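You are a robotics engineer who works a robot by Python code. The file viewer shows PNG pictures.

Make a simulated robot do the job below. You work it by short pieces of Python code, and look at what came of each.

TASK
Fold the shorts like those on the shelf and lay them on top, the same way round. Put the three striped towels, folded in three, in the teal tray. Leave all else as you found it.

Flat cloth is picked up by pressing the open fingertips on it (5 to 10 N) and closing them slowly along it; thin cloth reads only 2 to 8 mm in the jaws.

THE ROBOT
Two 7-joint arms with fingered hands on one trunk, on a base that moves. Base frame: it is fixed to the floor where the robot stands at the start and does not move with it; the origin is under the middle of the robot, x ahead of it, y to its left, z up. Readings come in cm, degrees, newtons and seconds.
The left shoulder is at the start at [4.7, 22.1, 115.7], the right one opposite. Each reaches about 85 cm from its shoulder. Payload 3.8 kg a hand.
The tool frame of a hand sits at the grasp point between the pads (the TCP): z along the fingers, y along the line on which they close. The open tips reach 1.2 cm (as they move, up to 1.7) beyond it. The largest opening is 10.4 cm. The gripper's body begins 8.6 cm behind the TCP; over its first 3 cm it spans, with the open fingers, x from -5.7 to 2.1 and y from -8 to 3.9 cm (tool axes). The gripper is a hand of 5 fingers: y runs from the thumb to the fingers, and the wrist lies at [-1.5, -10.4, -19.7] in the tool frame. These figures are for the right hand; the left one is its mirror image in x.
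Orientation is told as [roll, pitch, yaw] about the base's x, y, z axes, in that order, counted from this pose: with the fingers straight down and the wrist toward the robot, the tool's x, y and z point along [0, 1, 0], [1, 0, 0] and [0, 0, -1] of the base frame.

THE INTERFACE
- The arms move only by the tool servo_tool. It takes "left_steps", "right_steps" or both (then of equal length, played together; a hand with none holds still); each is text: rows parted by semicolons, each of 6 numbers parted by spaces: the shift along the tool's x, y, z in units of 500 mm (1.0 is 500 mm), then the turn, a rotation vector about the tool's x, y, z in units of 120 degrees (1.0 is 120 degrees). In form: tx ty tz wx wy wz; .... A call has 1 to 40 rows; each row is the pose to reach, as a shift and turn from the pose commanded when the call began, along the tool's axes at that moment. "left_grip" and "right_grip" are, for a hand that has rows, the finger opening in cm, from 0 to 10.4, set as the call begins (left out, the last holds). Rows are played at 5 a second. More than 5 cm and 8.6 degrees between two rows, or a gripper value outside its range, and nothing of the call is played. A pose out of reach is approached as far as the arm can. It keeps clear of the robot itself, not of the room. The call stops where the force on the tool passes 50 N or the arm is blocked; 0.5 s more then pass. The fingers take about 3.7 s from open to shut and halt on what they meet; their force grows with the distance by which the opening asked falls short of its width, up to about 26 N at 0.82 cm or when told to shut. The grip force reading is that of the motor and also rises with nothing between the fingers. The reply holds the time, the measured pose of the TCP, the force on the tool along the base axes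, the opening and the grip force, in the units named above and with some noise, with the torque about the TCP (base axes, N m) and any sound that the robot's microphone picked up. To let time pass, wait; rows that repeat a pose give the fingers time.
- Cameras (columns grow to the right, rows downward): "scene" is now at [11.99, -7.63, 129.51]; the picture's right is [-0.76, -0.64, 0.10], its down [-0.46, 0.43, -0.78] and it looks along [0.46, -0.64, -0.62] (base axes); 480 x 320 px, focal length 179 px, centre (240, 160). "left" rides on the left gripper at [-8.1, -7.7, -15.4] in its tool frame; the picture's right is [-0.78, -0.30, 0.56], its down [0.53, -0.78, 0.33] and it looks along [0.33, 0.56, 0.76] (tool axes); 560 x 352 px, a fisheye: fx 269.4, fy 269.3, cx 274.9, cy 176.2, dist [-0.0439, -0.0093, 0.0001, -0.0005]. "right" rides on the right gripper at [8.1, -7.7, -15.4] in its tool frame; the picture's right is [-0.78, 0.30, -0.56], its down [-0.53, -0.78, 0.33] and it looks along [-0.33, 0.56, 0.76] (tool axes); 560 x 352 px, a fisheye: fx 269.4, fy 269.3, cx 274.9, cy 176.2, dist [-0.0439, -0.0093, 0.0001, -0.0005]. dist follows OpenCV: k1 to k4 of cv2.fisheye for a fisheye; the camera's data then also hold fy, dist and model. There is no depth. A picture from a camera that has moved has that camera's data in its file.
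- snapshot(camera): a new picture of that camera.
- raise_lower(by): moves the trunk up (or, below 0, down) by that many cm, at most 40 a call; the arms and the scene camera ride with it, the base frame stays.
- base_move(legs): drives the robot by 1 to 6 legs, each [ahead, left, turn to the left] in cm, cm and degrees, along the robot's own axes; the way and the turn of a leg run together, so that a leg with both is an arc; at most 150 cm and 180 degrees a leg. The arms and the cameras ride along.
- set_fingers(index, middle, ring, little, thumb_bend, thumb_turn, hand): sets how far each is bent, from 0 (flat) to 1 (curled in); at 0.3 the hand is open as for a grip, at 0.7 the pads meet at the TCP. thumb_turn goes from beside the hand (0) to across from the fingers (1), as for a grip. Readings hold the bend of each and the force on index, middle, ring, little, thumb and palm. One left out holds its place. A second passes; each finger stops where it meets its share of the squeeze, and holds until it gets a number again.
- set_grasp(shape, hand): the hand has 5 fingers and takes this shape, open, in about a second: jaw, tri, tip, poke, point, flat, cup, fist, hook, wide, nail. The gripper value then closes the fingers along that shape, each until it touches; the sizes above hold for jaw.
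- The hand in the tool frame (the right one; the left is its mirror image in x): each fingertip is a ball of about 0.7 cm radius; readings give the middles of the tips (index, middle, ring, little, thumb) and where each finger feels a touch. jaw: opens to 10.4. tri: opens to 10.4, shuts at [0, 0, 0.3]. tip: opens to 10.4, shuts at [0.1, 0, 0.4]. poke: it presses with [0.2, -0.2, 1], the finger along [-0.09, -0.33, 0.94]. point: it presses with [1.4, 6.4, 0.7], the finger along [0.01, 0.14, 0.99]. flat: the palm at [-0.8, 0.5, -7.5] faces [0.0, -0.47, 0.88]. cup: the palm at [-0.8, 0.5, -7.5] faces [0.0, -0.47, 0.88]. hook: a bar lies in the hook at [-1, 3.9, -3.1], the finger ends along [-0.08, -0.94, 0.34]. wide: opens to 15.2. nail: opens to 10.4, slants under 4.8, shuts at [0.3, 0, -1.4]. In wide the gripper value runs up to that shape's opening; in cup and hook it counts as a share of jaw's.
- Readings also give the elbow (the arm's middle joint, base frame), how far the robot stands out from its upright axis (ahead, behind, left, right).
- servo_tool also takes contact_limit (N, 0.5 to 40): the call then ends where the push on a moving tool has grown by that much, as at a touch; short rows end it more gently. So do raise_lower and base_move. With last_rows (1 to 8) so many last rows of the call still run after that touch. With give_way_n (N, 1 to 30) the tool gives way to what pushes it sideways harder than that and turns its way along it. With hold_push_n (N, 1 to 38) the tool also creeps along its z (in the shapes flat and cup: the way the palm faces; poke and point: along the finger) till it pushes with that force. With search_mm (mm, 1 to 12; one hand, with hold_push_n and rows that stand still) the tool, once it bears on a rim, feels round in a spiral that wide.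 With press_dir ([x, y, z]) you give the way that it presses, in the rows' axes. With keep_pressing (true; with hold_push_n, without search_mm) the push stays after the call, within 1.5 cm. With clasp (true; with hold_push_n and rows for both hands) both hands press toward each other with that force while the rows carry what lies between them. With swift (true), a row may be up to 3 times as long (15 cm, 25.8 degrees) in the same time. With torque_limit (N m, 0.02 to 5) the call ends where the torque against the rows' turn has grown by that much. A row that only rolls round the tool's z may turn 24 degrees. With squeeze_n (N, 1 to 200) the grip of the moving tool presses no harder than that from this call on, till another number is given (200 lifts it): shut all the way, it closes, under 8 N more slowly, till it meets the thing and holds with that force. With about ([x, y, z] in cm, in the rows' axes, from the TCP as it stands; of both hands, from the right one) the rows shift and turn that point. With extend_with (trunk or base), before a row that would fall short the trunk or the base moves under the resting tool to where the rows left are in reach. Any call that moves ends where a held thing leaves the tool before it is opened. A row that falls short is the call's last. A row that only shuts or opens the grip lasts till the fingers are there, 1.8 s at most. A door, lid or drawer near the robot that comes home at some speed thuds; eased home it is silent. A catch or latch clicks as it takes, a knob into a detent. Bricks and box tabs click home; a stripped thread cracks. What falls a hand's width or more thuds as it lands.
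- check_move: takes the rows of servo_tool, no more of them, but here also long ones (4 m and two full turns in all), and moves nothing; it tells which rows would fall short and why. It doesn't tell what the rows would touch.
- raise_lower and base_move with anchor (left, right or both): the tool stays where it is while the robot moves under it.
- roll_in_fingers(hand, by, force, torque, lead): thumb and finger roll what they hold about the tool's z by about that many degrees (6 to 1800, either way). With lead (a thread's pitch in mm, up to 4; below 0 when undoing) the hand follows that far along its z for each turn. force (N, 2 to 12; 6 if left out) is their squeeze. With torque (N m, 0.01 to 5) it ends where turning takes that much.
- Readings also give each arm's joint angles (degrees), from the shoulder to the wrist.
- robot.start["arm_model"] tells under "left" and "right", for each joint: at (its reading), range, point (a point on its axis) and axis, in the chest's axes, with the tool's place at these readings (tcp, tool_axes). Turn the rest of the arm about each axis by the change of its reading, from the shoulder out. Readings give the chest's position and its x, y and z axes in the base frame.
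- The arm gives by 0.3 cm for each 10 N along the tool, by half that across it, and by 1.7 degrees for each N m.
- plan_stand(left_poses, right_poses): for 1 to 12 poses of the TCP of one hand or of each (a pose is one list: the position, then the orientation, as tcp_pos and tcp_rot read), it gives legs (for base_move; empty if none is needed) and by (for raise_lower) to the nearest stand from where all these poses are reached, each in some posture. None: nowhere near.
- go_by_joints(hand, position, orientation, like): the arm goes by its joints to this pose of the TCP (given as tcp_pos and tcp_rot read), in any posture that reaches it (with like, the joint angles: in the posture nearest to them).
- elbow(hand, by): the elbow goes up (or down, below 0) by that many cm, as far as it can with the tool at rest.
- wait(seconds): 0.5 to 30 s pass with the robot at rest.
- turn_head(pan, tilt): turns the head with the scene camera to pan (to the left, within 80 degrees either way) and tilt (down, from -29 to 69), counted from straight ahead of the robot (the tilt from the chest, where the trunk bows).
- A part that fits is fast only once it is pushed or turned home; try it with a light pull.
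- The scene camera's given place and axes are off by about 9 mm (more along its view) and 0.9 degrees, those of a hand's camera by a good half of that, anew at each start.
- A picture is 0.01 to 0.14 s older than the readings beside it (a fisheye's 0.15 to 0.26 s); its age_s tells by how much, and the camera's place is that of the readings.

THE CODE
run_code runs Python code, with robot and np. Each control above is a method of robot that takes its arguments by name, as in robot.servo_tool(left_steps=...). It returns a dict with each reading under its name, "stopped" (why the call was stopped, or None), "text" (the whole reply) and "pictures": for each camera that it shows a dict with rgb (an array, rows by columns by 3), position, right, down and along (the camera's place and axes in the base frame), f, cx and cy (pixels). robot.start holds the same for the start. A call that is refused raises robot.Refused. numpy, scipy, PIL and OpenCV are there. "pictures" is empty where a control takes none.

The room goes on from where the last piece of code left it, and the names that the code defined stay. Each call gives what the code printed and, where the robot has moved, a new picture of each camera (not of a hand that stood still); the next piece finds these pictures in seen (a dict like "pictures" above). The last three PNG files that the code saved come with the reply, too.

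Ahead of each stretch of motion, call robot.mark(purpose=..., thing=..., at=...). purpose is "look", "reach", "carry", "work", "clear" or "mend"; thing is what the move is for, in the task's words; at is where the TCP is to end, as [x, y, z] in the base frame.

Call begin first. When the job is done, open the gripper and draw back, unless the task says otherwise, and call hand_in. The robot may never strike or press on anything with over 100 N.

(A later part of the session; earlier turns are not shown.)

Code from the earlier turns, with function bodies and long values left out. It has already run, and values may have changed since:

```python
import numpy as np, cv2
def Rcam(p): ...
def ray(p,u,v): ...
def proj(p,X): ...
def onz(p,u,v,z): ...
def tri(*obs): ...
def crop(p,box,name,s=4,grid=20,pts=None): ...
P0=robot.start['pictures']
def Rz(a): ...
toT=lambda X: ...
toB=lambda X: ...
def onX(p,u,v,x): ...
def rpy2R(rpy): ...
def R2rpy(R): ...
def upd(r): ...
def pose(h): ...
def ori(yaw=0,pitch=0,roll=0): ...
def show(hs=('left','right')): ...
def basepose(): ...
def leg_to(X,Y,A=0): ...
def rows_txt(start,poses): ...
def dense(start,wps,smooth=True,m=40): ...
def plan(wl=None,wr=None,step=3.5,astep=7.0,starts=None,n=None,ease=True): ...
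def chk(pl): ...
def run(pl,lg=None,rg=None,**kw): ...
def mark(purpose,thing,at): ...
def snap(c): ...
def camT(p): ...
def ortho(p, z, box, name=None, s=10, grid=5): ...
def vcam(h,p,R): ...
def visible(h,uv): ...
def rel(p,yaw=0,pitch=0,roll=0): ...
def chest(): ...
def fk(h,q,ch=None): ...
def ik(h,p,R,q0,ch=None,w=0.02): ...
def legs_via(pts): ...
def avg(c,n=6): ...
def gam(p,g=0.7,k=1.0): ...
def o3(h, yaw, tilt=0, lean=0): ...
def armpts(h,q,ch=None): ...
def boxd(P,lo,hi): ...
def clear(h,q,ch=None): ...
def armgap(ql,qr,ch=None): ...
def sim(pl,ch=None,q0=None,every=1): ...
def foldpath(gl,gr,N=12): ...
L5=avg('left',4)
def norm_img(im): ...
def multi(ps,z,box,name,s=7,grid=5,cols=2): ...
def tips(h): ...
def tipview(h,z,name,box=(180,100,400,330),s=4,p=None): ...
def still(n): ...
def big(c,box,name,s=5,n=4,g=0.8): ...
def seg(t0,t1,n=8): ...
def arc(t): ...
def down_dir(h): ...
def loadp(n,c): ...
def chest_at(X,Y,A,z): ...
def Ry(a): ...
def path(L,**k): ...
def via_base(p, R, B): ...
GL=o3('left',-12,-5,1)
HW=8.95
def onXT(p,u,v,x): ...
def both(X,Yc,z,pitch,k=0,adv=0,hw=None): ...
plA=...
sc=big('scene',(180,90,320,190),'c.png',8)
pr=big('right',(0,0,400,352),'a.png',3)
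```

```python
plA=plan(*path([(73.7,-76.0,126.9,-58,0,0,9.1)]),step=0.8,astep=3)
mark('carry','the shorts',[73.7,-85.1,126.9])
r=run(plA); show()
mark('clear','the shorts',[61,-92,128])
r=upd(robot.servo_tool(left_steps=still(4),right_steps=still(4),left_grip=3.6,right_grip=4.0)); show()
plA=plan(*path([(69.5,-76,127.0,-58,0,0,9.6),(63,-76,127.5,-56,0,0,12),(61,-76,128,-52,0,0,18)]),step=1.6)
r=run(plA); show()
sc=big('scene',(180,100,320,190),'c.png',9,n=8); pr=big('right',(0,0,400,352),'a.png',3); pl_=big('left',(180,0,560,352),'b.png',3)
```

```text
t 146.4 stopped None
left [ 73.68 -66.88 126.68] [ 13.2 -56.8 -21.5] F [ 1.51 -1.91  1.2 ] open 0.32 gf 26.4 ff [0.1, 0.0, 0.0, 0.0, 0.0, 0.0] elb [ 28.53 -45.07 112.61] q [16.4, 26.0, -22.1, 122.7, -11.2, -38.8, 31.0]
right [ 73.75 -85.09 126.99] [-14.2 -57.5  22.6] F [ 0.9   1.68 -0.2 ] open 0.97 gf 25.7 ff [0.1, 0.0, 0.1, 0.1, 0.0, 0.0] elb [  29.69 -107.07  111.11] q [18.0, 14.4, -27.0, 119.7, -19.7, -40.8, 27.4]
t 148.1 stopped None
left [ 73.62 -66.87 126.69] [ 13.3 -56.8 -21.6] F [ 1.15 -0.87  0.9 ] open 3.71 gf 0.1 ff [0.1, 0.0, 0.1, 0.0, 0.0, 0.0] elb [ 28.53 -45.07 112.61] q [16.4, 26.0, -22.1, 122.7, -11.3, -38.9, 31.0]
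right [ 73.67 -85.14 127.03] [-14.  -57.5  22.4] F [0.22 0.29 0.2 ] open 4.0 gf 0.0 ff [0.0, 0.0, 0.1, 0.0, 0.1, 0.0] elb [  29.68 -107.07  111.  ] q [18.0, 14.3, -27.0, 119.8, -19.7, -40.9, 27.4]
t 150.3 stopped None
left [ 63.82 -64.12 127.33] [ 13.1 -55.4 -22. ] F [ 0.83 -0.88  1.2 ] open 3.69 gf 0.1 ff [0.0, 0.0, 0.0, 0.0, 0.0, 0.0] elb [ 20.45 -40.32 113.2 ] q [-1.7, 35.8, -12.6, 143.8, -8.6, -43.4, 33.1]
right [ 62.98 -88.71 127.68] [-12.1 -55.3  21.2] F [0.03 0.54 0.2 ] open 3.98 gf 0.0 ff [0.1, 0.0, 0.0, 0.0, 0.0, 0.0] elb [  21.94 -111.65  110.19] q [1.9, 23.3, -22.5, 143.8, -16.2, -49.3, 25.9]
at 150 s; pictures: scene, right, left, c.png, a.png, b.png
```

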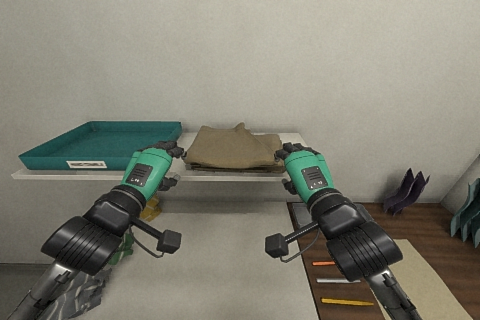

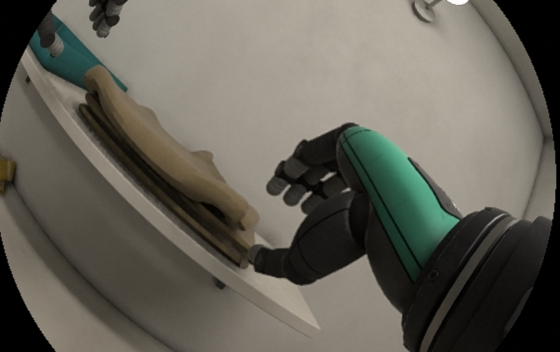

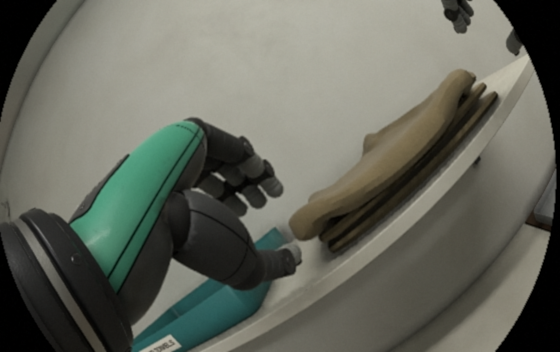

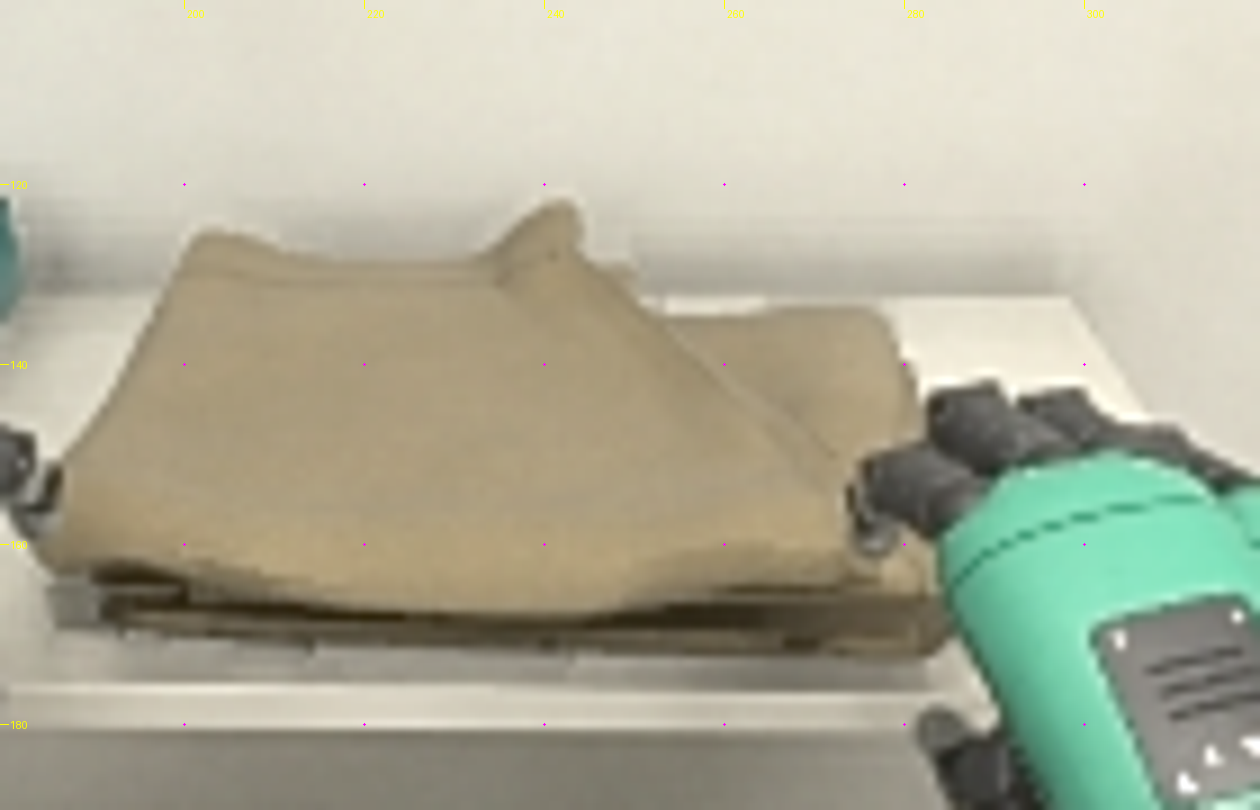

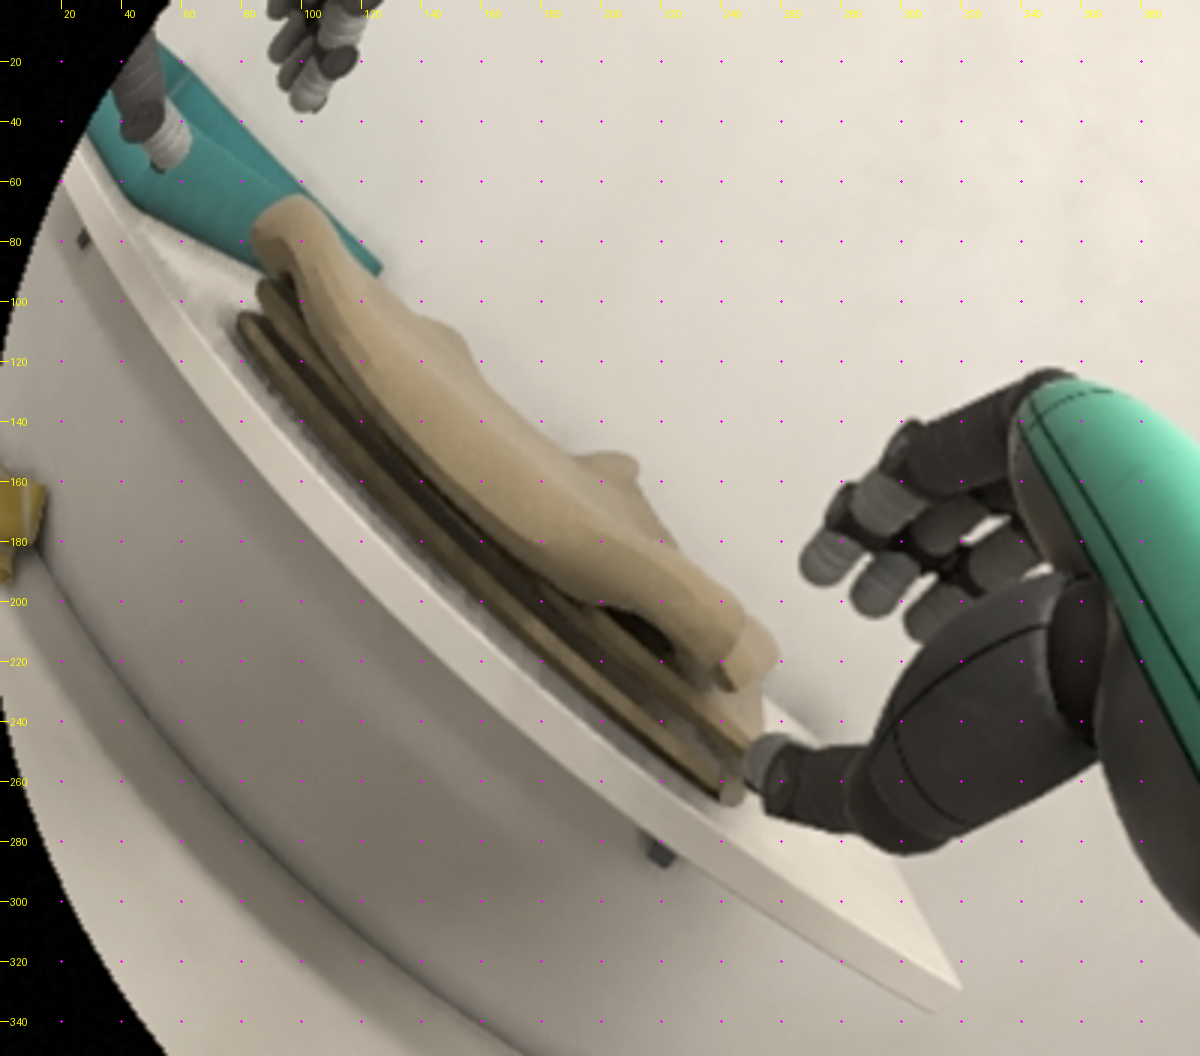

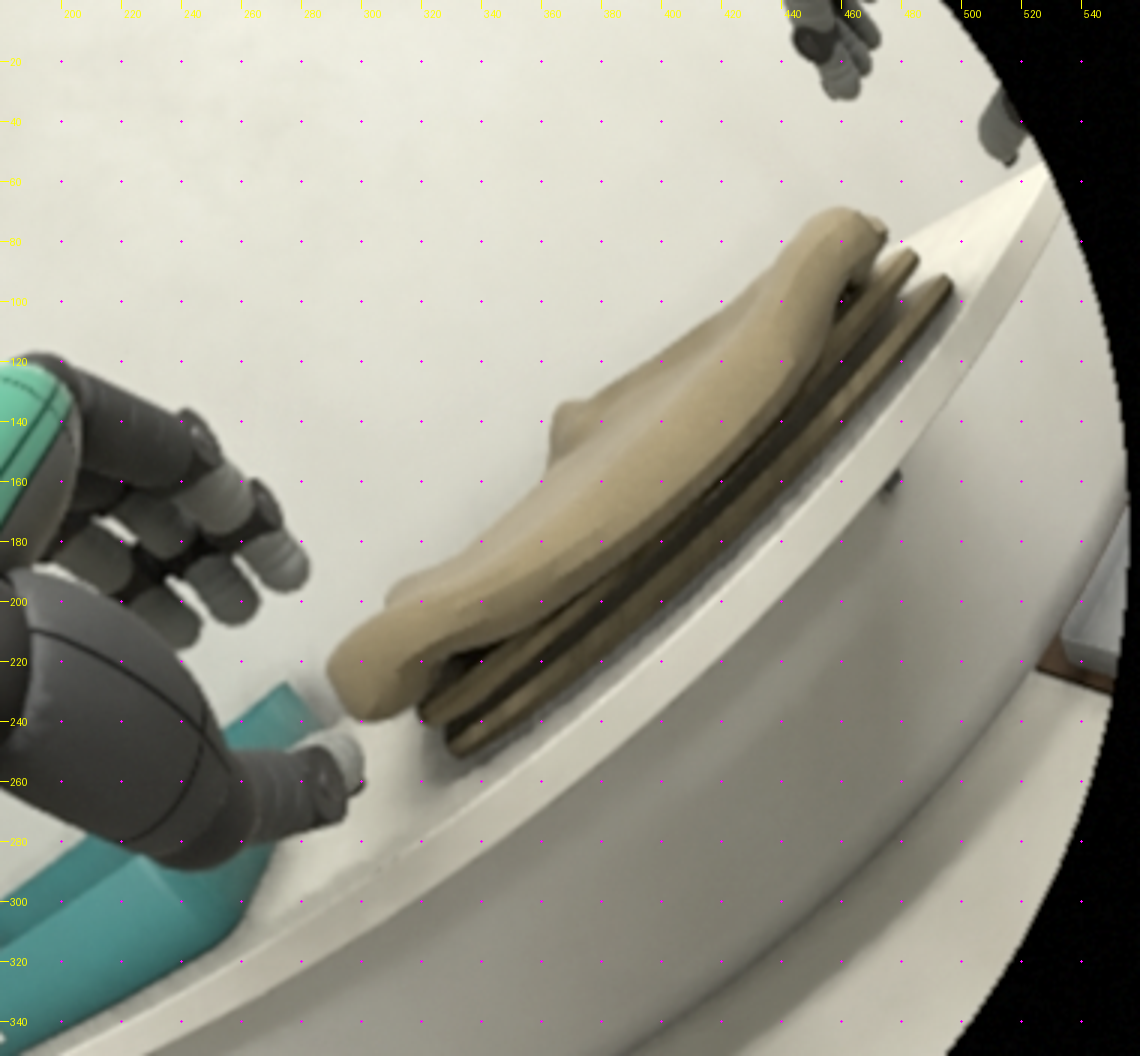

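```python
L76=loadp(76,'left'); L49=L5; R26=loadp(26,'right'); L6=loadp(6,'left'); R6=loadp(6,'right')
crop(gam(L76,0.8,1.5),(190,0,430,352),'a.png',4,20)
multi([L76,L5,L6,R26,R6,camT(P0['right'])],79.5,(42,106,-42,-2),'c.png',s=11,cols=3)
```

```text
at 150 s; pictures: a.png, _t.png, c.png
```

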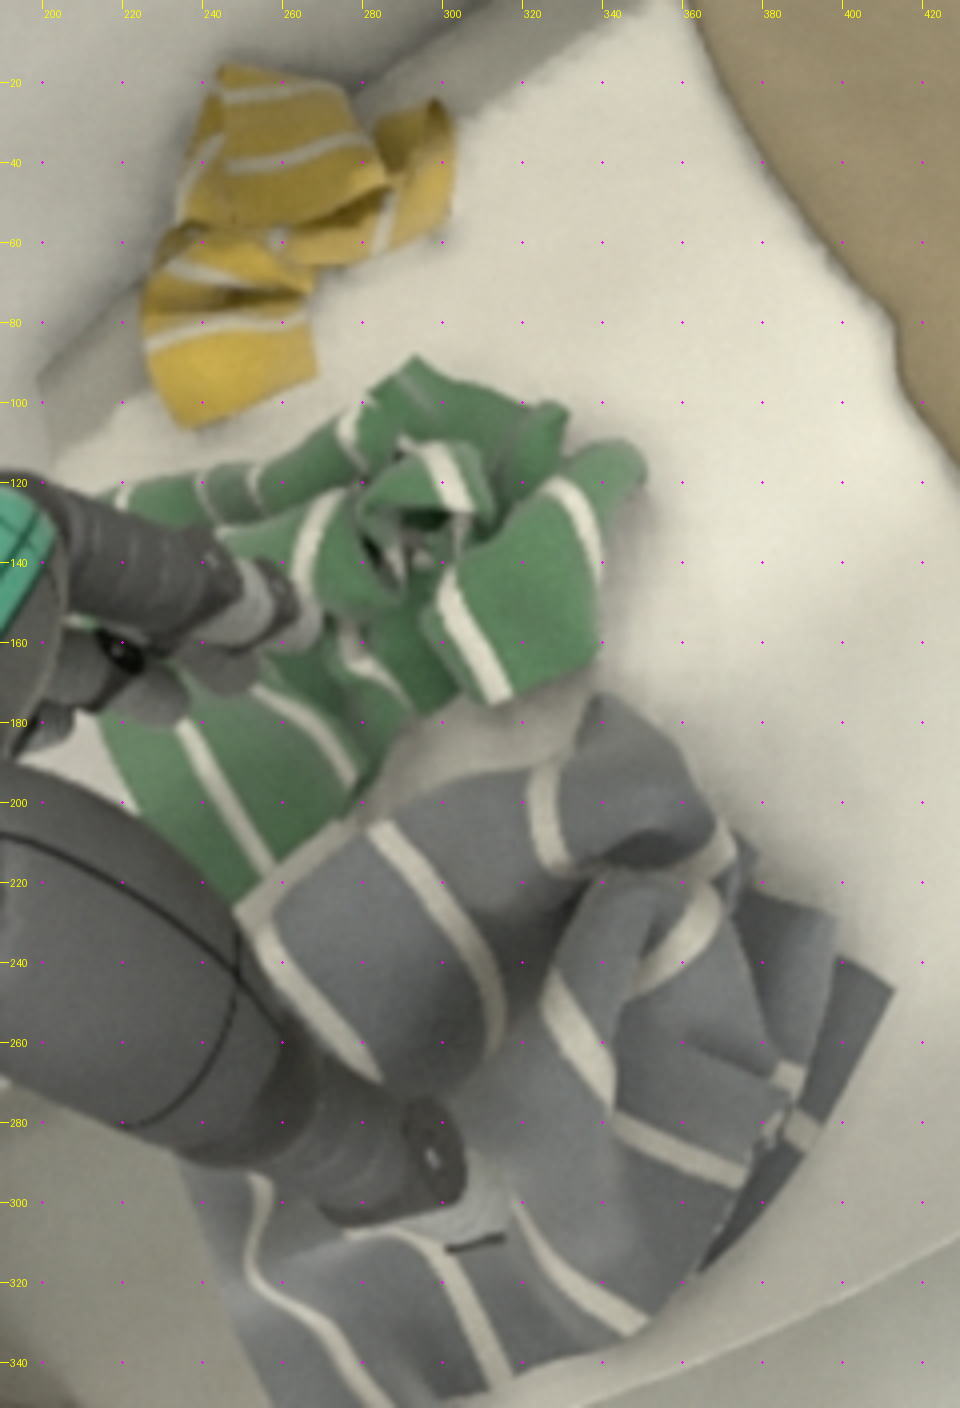

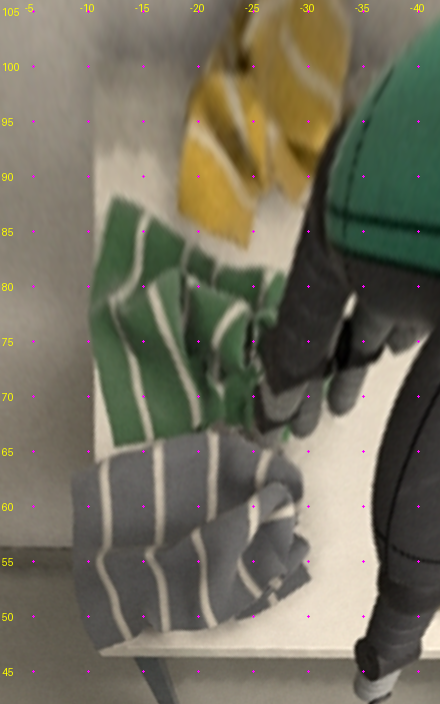

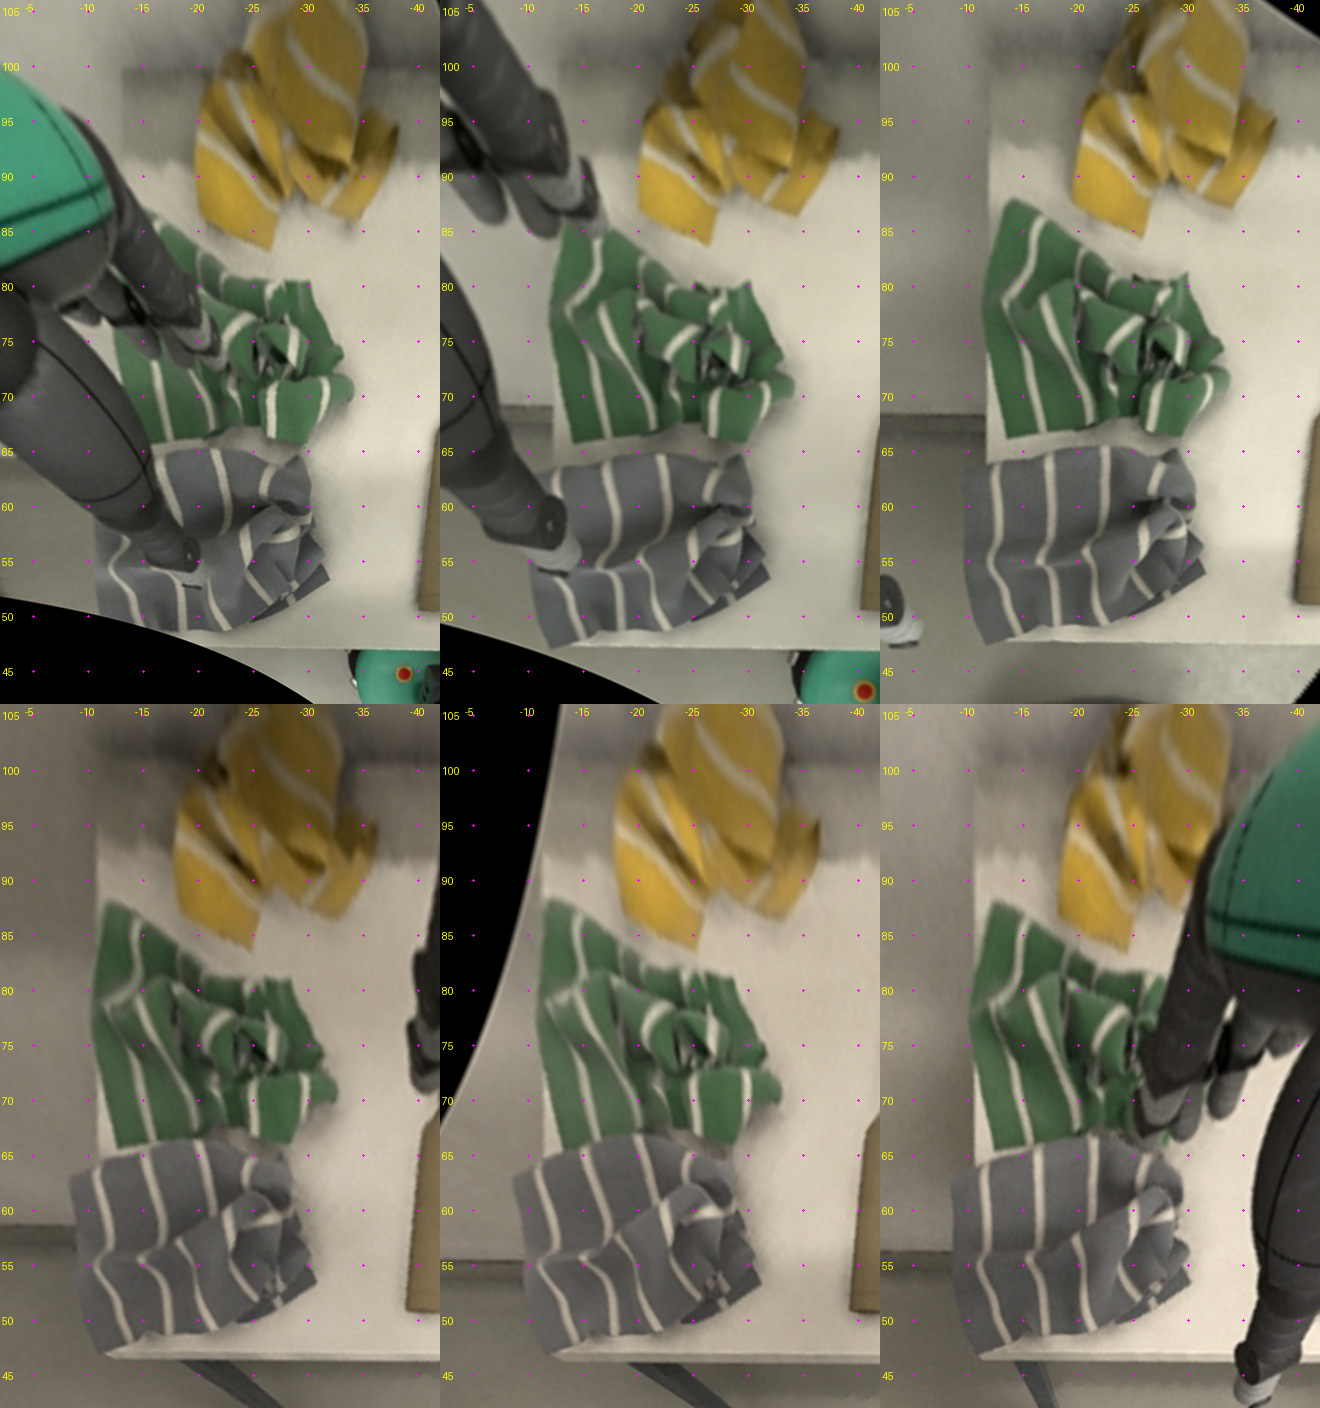

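```python
pl=plan(wl=[([62,-59,119],Ry(-35)@o3('left',-10)),([57,-55,104],o3('left',-10))],wr=[([61,-95,119],Ry(-35)@o3('right',15)),([57,-101,104],o3('right',25))],step=4,astep=8); r=chk(pl); q=sim(pl,every=3)
if 'short' not in r['text']:
    mark('reach','the grey striped towel',[57,-55,104])
    r=run(pl,lg=8,rg=8); show()
    sc=avg('scene',8); Sshorts=sc
    crop(gam(sc,1,1.25),(175,105,305,185),'a.png',10,10); ortho(gam(sc,1,1.25),124.6,(66,105,-104,-56),'b.png',s=20)
```

```text
left hand would fall short: row 2 (row 2: joint 4 at its end (1 is at the shoulder); short by 3.3 cm and 7.0 degrees; another posture of the arm reaches the last pose; with extend_with the robot looks for a place from which the rows are in reach)
right hand would fall short: row 1, 2, 3, 4, 5, 6 (row 1: joint 4 at its end (1 is at the shoulder); short by 1.8 cm and 4.0 degrees; another posture of the arm reaches the last pose; with extend_with the robot looks for a place from which the rows are in reach)
left fingertips at the last pose, as now bent (base frame): [[37.8, -72.3, 103.5], [38.7, -70.8, 103.5], [39.4, -69.4, 103.9], [40.3, -68.2, 105.1], [33.7, -69.3, 103.7]]
right fingertips at the last pose, as now bent (base frame): [[23.4, -113.2, 103.7], [23.7, -114.8, 103.7], [23.7, -116.5, 104.0], [24.2, -117.9, 105.3], [18.0, -114.3, 103.8]]
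0  | l [ 64 -63 126] e0.1 q[ -2  38 -12 144  -6 -46  34] el[ 20 -39 114] c[ 7.1 37.8 37.2] | r [ 63 -90 126] e0.3 q[  1  25 -21 144 -13 -51  25] el[  22 -112  111] c[ 7.8 34.7 37.9] gap 11.3
3  | l [ 62 -59 118] e0.0 q[ -6  46  -7 143  10 -59  34] el[ 19 -36 117] c[ 4.6 39.8 38.3] | r [ 61 -96 118] e0.0 q[ -5  34 -10 144   9 -63  19] el[  19 -117  113] c[ 5.4 37.2 39.1] gap 19.8
6  | l [ 59 -56 109] e0.0 q[ -7  51  -7 135  26 -66  30] el[ 19 -35 118] c[ 7.9 35.  40.1] | r [ 58 -99 109] e0.0 q[ -6  42  -5 134  33 -68  11] el[  19 -120  115] c[ 8.  35.1 40.3] gap 26.9
8  | l [ 57 -55 104] e0.0 q[ -6  51 -10 129  33 -69  27] el[ 19 -34 118] c[ 9.2 31.  41. ] | r [  57 -101  104] e0.0 q[ -5  44  -7 127  42 -71   5] el[  20 -121  116] c[ 8.9 31.  40.9] gap 30.3
at 150 s; pictures: scene
```

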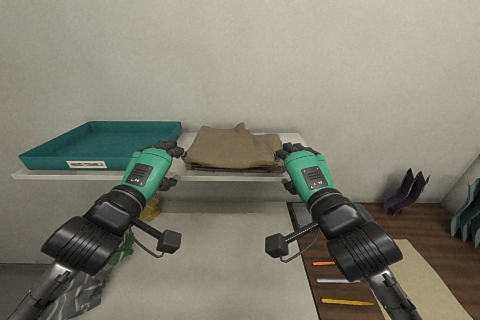

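```python
pl=plan(wl=[([64,-62,122],Ry(-42)@o3('left',-12)),([62.5,-58,113],Ry(-22)@o3('left',-10)),([58,-55,104],o3('left',-10))],wr=[([64,-92,122],Ry(-42)@o3('right',14)),([62.5,-97,113],Ry(-22)@o3('right',20)),([58,-101,104],o3('right',25))],step=4,astep=8); r=chk(pl); q=sim(pl,every=3)
if 'short' not in r['text']:
    mark('reach','the grey striped towel',[58,-55,104])
    r=run(pl,lg=5,rg=5); show()
    sc=avg('scene',8); Sshorts=sc
    crop(gam(sc,1,1.25),(175,105,305,185),'a.png',10,10); ortho(gam(sc,1,1.25),124.6,(66,105,-104,-56),'b.png',s=20)
```

```text
every row is in reach
left fingertips at the last pose, as now bent (base frame): [[38.8, -72.6, 103.5], [39.6, -71.2, 103.5], [40.4, -69.7, 103.9], [41.3, -68.5, 105.1], [34.6, -69.7, 103.7]]
right fingertips at the last pose, as now bent (base frame): [[24.3, -113.5, 103.6], [24.6, -115.2, 103.6], [24.7, -116.9, 103.9], [25.1, -118.2, 105.2], [18.9, -114.7, 103.8]]
0  | l [ 64 -64 126] e0.0 q[ -1  37 -13 144  -7 -47  33] el[ 21 -40 114] c[ 7.1 37.4 37. ] | r [ 63 -90 126] e0.0 q[  2  25 -22 143 -13 -52  25] el[  22 -112  110] c[ 7.7 34.3 37.6] gap 10.6
3  | l [ 63 -60 117] e0.0 q[ -1  42 -11 139   9 -61  30] el[ 21 -38 115] c[ 2.8 38.  36.5] | r [ 63 -95 117] e0.0 q[  2  34 -15 139   9 -63  19] el[  22 -117  113] c[ 2.8 36.1 36.5] gap 17.6
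6  | l [ 60 -56 108] e0.0 q[ -3  47  -9 132  26 -67  27] el[ 20 -36 117] c[ 6.4 34.9 38.4] | r [ 60 -99 108] e0.0 q[ -1  43  -9 130  33 -67  11] el[  21 -121  116] c[ 6.1 35.  38.3] gap 26.5
8  | l [ 58 -55 104] e0.0 q[ -4  48 -10 127  33 -71  25] el[ 20 -35 117] c[ 8.3 31.  40. ] | r [  58 -101  104] e0.0 q[ -2  45  -9 125  43 -70   6] el[  21 -122  116] c[ 8.  31.  39.9] gap 30.3
t 153.3 stopped None
left [ 58.01 -55.05 103.94] [-0.1 -0.1 -9.7] F [0.09 0.35 0.1 ] open 4.95 gf 0.0 ff [0.0, 0.0, 0.0, 0.0, 0.0, 0.0] elb [ 19.97 -35.64 117.29] q [-3.7, 47.8, -9.9, 127.2, 32.6, -70.6, 24.9]
right [  57.85 -100.98  104.1 ] [ 0.1  0.  24.8] F [-0.29  0.22  0.3 ] open 4.96 gf 0.1 ff [0.1, 0.1, 0.0, 0.1, 0.1, 0.1] elb [  20.66 -122.03  116.99] q [-1.7, 46.8, -9.8, 125.1, 42.9, -68.7, 7.8]
at 153 s; pictures: scene, right, left, a.png, b.png
```

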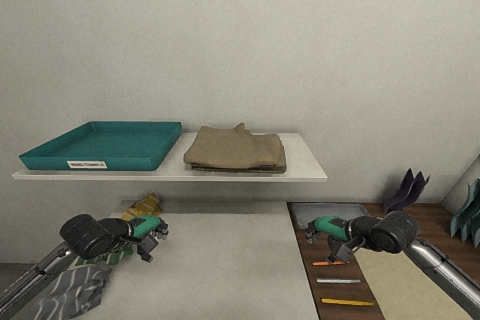

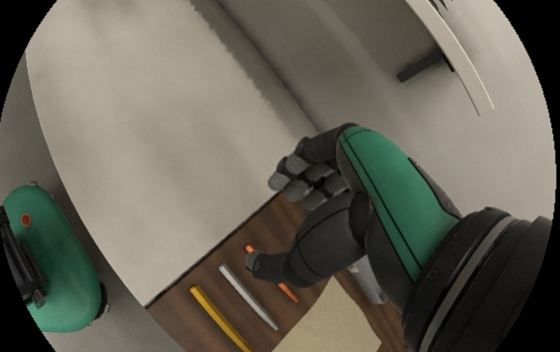

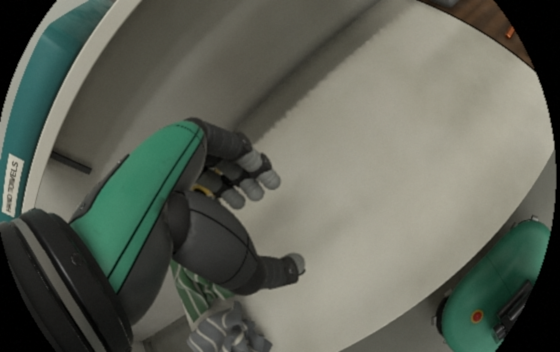

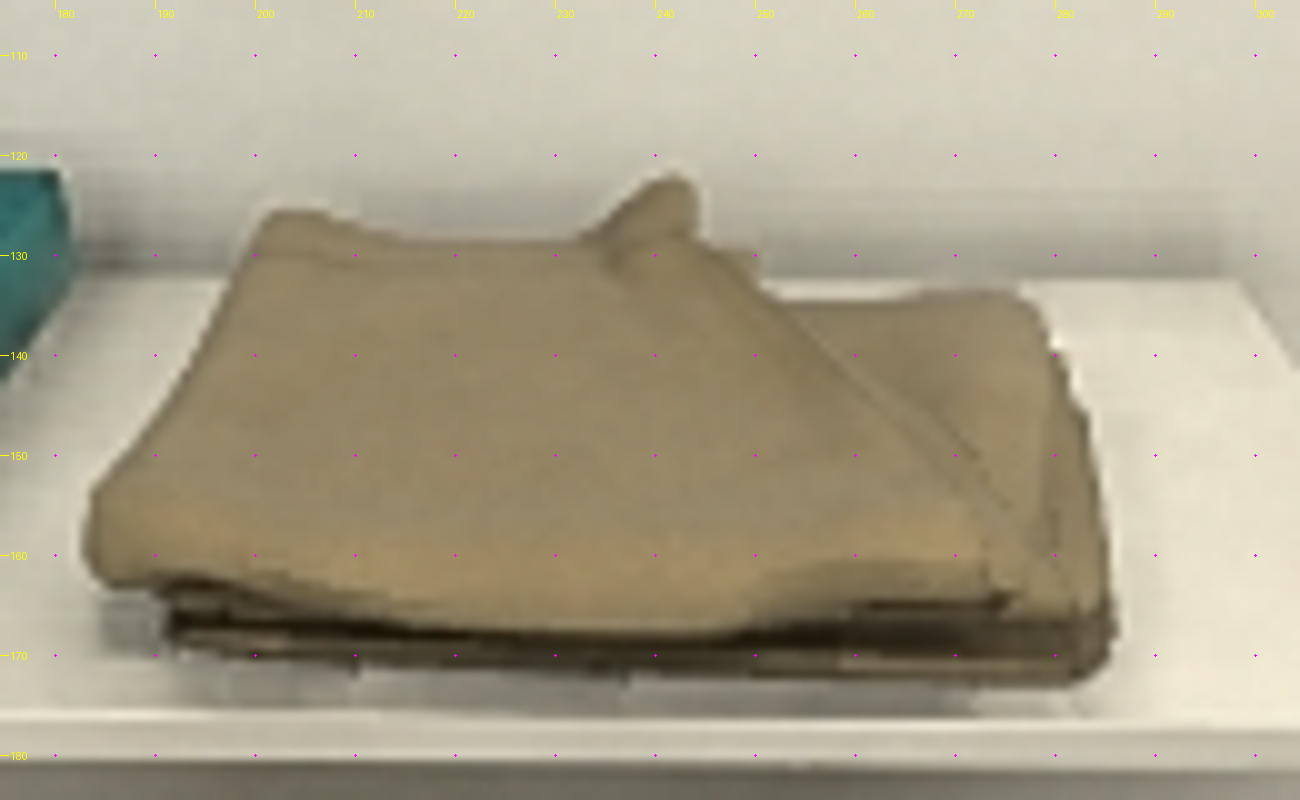

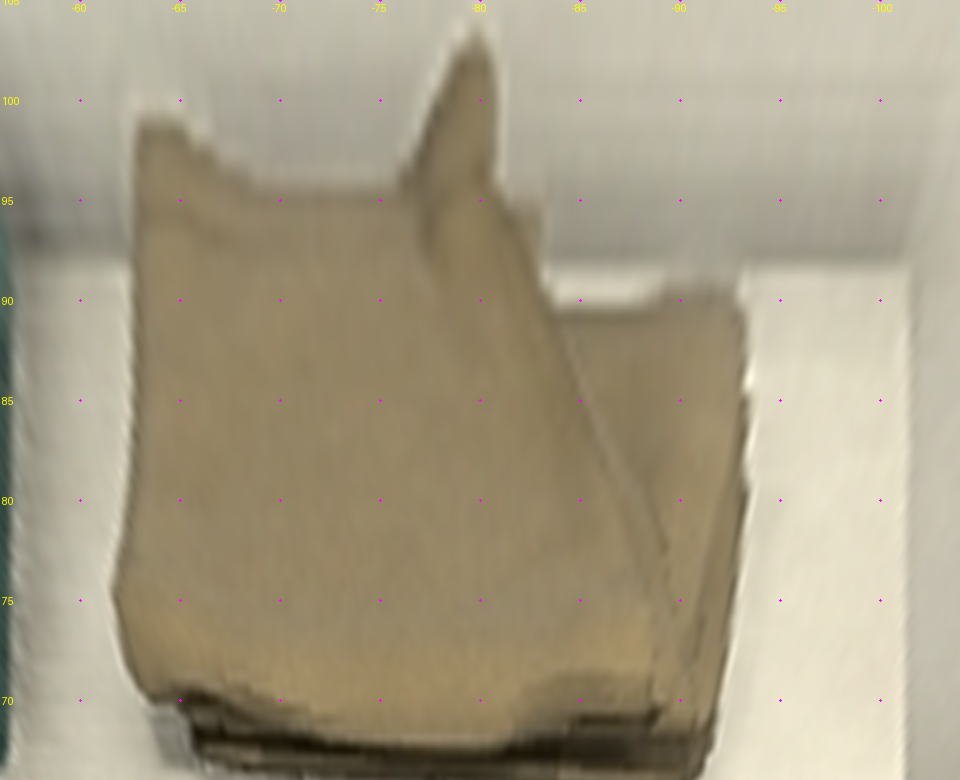

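```python
mark('reach','the grey striped towel',[61,-17,95])
r=upd(robot.base_move(legs=legs_via([(20.5,-41,0)]))); print(r['stopped'],basepose())
r=upd(robot.raise_lower(by=-9)); show(); print(chest()[0])
r=upd(robot.turn_head(pan=5,tilt=50))
sc=avg('scene',8); pr=avg('right',4); pl_=avg('left',4)
crop(gam(sc,0.9,1.4),(130,70,250,220),'a.png',7,10); crop(gam(pl_,0.8,1.5),(190,0,480,352),'b.png',3,20)
```

```text
None (np.float64(20.369957010233417), np.float64(-42.0808133405385), np.float64(-0.10000000000000142))
t 158.2 stopped None
left [ 61.33 -18.21  95.11] [-0.  -0.2 -9.9] F [ 0.19  0.38 -0.1 ] open 4.95 gf 0.0 ff [0.0, 0.1, 0.0, 0.0, 0.0, 0.1] elb [ 23.48   1.54 108.31] q [-4.0, 48.2, -8.5, 129.0, 32.6, -70.9, 25.3]
right [ 60.94 -64.22  95.21] [ 0.1  0.  24.6] F [0. 0. 0.] open 4.96 gf 0.0 ff [0.0, 0.1, 0.0, 0.1, 0.1, 0.0] elb [ 24.46 -87.28 110.41] q [-0.5, 53.6, -12.0, 126.9, 44.9, -64.9, 12.6]
[ 18.39 -42.03 128.4 ]
at 159 s; pictures: scene, right, left, a.png, b.png
```

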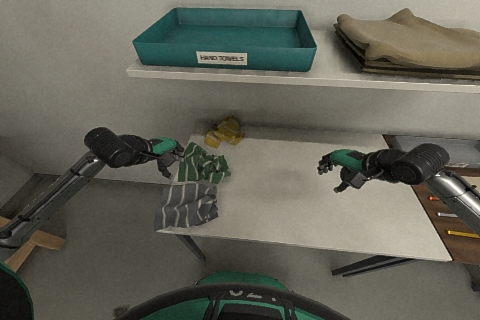

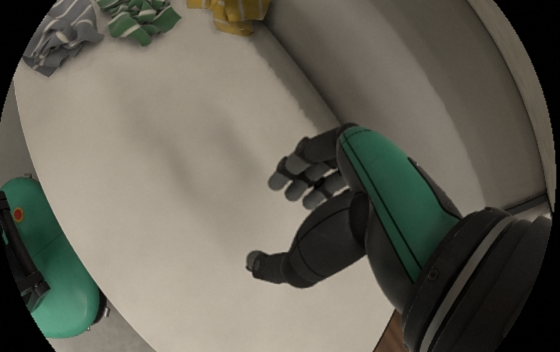

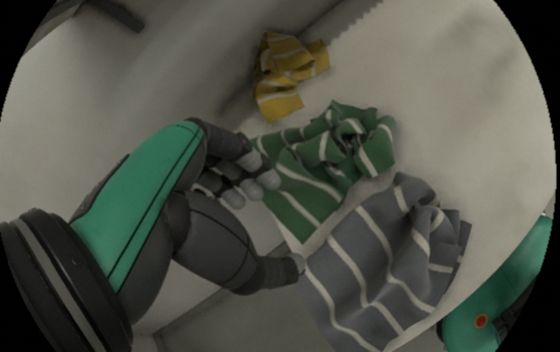

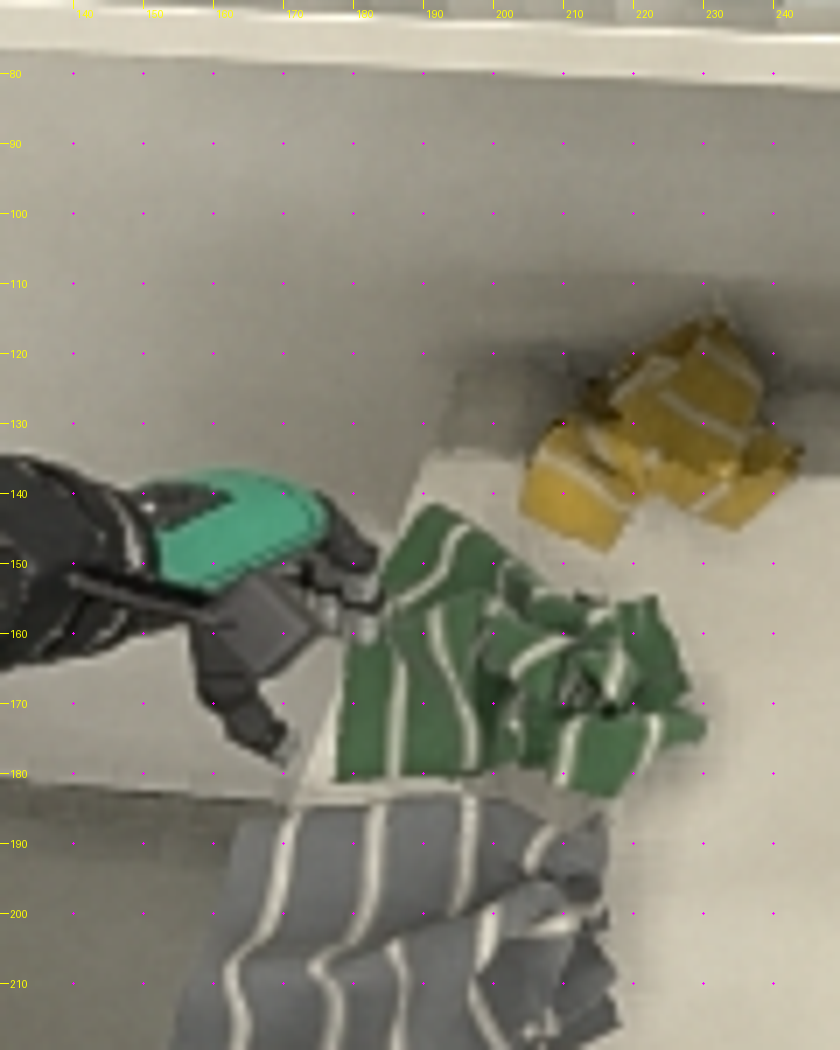

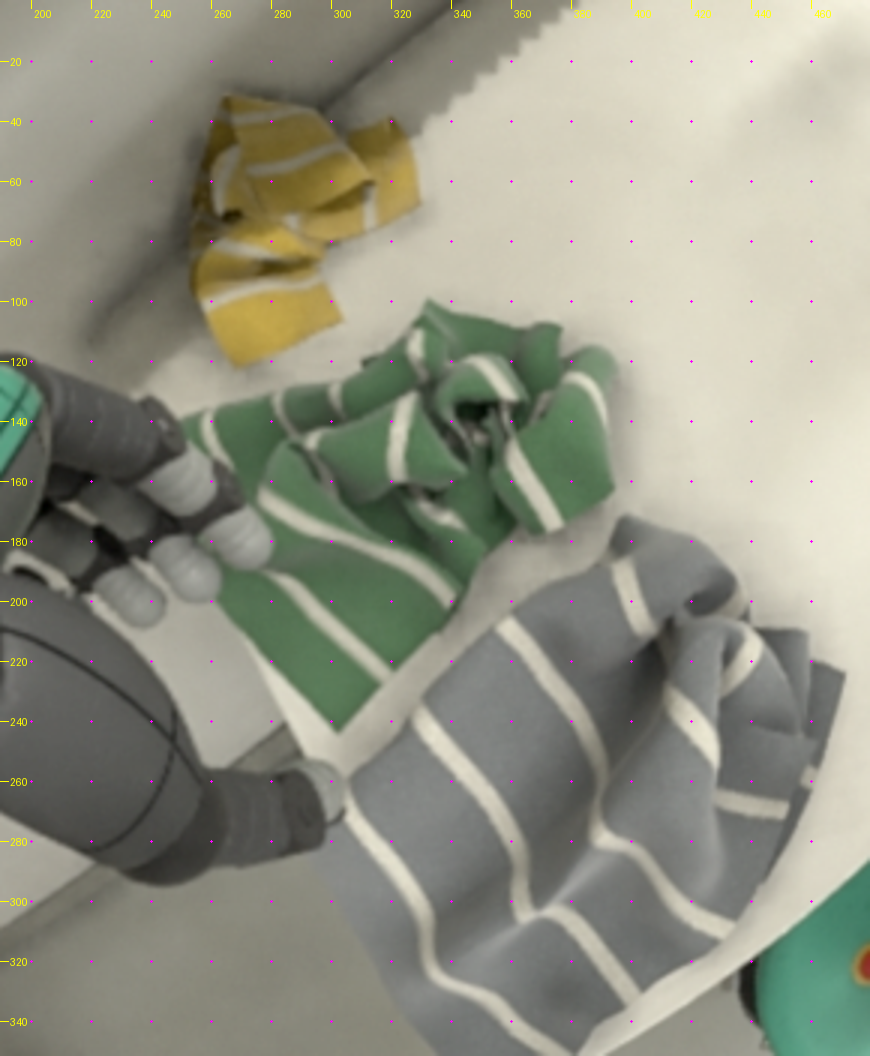

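```python
L0=camT(P0['left']); R0c=camT(P0['right'])
print('far s1',tri((pl_,305,260),(sc,171.5,185.5),(L0,478,151),(R0c,224,100)))
print('far s2',tri((pl_,327,235),(sc,183.5,184.3),(L0,504,137),(R0c,245,118)))
print('far s3',tri((pl_,357,207),(sc,196,183),(L0,527,127),(R0c,267,136)))
print('far corner',tri((sc,163.5,186),(L0,460,162),(R0c,205,93)))
print('green near',tri((pl_,302,244),(sc,177.5,181),(L0,471,139),(R0c,231,102)))
print('green far',tri((sc,191,141.5),(L0,430,41),(R0c,293,68)))
print('gray under corner',tri((pl_,471,224),(sc,218,216),(R0c,257,223)))
print('yellow c',tri((pl_,303,106),(sc,216.5,148),(L0,482,41),(R0c,318,114)))
crop(gam(sc,0.9,1.4),(140,170,230,240),'a.png',12,10)
crop(gam(L0,0.8,1.9),(420,30,560,280),'b.png',5,20)
```

```text
far s1 (array([ 62.94, -12.65,  81.06]), [0.87, 0.58, 0.57, 0.73])
far s2 (array([ 63.22, -17.32,  82.15]), [0.55, 0.5, 0.67, 0.68])
far s3 (array([ 63.36, -22.01,  83.06]), [0.62, 0.23, 0.45, 0.78])
far corner (array([62.31, -9.17, 80.36]), [0.08, 0.81, 0.77])
green near (array([ 66.15, -12.89,  78.67]), [0.55, 0.2, 0.48, 0.68])
green far (array([ 85.7 , -13.49,  81.35]), [0.47, 0.49, 0.77])
gray under corner (array([ 53.52, -31.2 ,  78.61]), [0.5, 0.47, 0.85])
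yellow c (array([ 84.66, -25.45,  78.9 ]), [0.56, 0.2, 0.43, 0.85])
at 159 s; pictures: a.png, b.png
```

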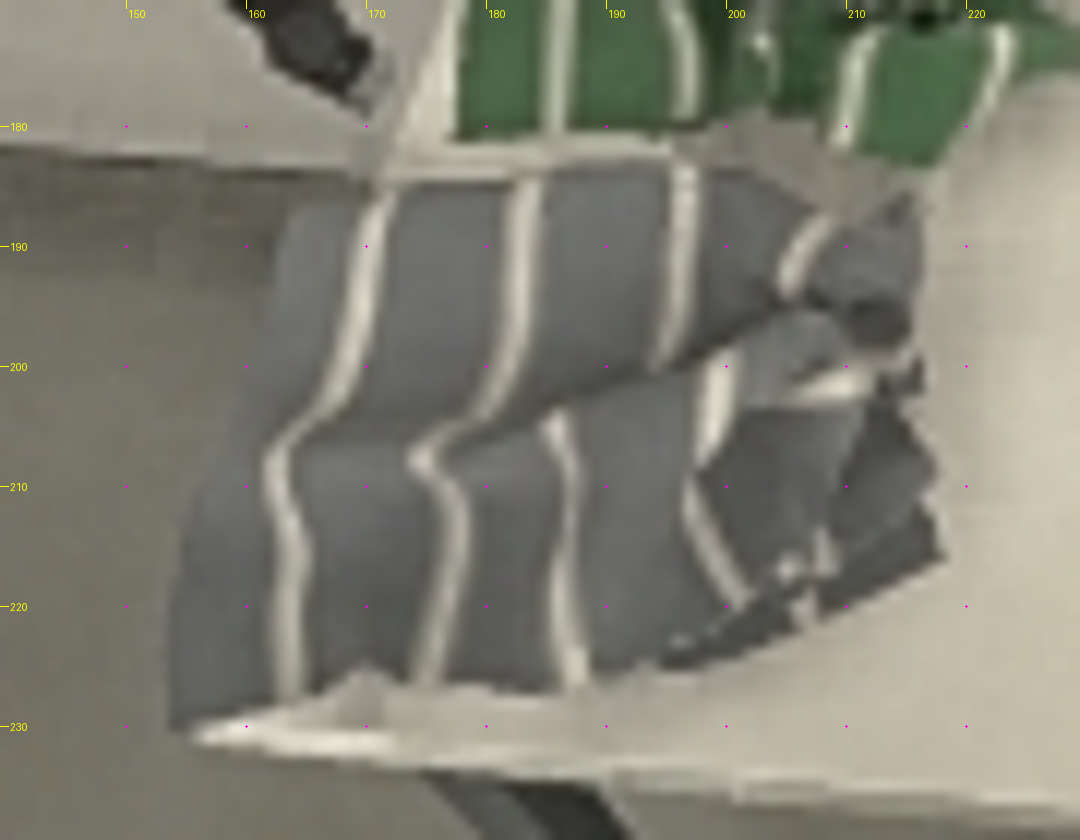

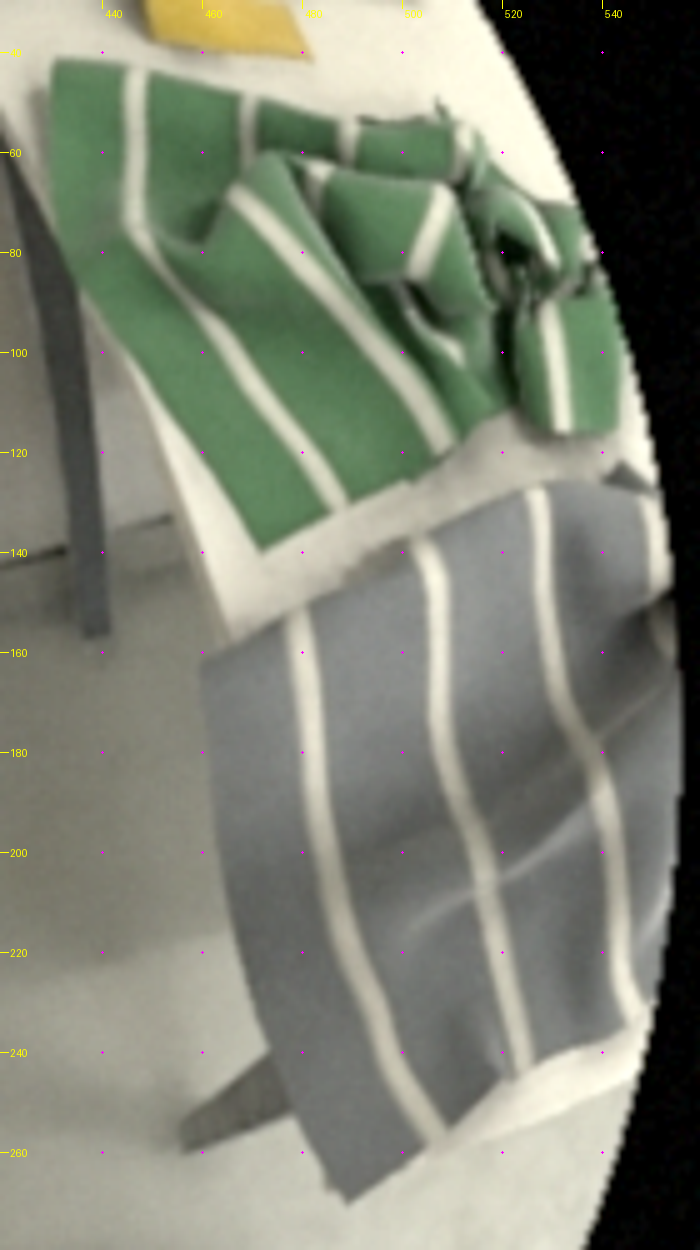

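```python
print(onz(sc,153.5,230,78.4),onz(sc,154,231,78),onz(sc,163,227,78.5),onz(sc,175,226.5,78.5),onz(sc,187,227,78.5),onz(sc,171,184,78))
G=o3('left',78,0,1.5)
pl=plan(wl=[([55,-16,90],o3('left',45)),([51.2,-15.4,83.5],G)],step=4,astep=8); r=chk(pl); q=sim(pl,every=3)
if 'short' not in r['text']:
    mark('reach','the grey striped towel',[51.2,-15.4,79.3])
    r=run(pl,lg=4.6); show(['left']); print(tips('left'))
    pl_=avg('left',4); tipview('left',78.5,'a.png',box=(150,60,450,352),s=4,p=pl_)
```

```text
[ 46.59 -10.59  78.4 ] [ 46.39 -10.68  78.  ] [ 47.79 -13.47  78.5 ] [ 48.3  -17.48  78.5 ] [ 48.48 -21.58  78.5 ] [ 64.72 -10.48  78.  ]
every row is in reach
left fingertips at the last pose, as now bent (base frame): [[45.6, -28.7, 83.1], [44.1, -27.8, 83.1], [42.7, -27.0, 83.5], [41.5, -26.1, 84.7], [41.7, -34.0, 83.1]]
0  | l [ 61 -18  95] e0.0 q[ -6  47  -9 130  28 -72  29] el[ 23   1 108] c[12.3 21.6 37.3] gap 29.8
3  | l [ 58 -17  92] e0.0 q[-11  38 -11 134   7 -83  50] el[ 20  -2 105] c[16.1 19.5 40.5] gap 27.9
6  | l [ 55 -16  90] e0.0 q[-13  30 -15 133 -11 -95  67] el[ 19  -6 103] c[15.8 17.3 43.8] gap 28.1
9  | l [ 53 -16  86] e0.0 q[ -14   20  -18  125  -25 -102   84] el[ 18 -11 101] c[17.7 12.8 43.7] gap 27.1
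11  | l [ 51 -15  84] e0.0 q[ -14   16  -18  120  -30 -105   93] el[ 17 -13 100] c[19.3 10.4 43.1] gap 26.2
t 162.2 stopped None
left [ 51.19 -15.4   83.47] [ 0.1 -1.4 78. ] F [ 0.12  0.25 -0.1 ] open 4.62 gf 0.2 ff [0.1, 0.0, 0.0, 0.1, 0.0, 0.0] elb [ 17.19 -13.11 100.21] q [-14.5, 15.2, -18.0, 120.4, -30.0, -104.9, 92.7]
[[ 52.39 -12.59  83.12]
 [ 50.77 -12.19  83.13]
 [ 49.2  -11.9   83.56]
 [ 47.71 -11.36  84.7 ]
 [ 50.52 -18.46  83.11]]
at 162 s; pictures: scene, left, a.png
```

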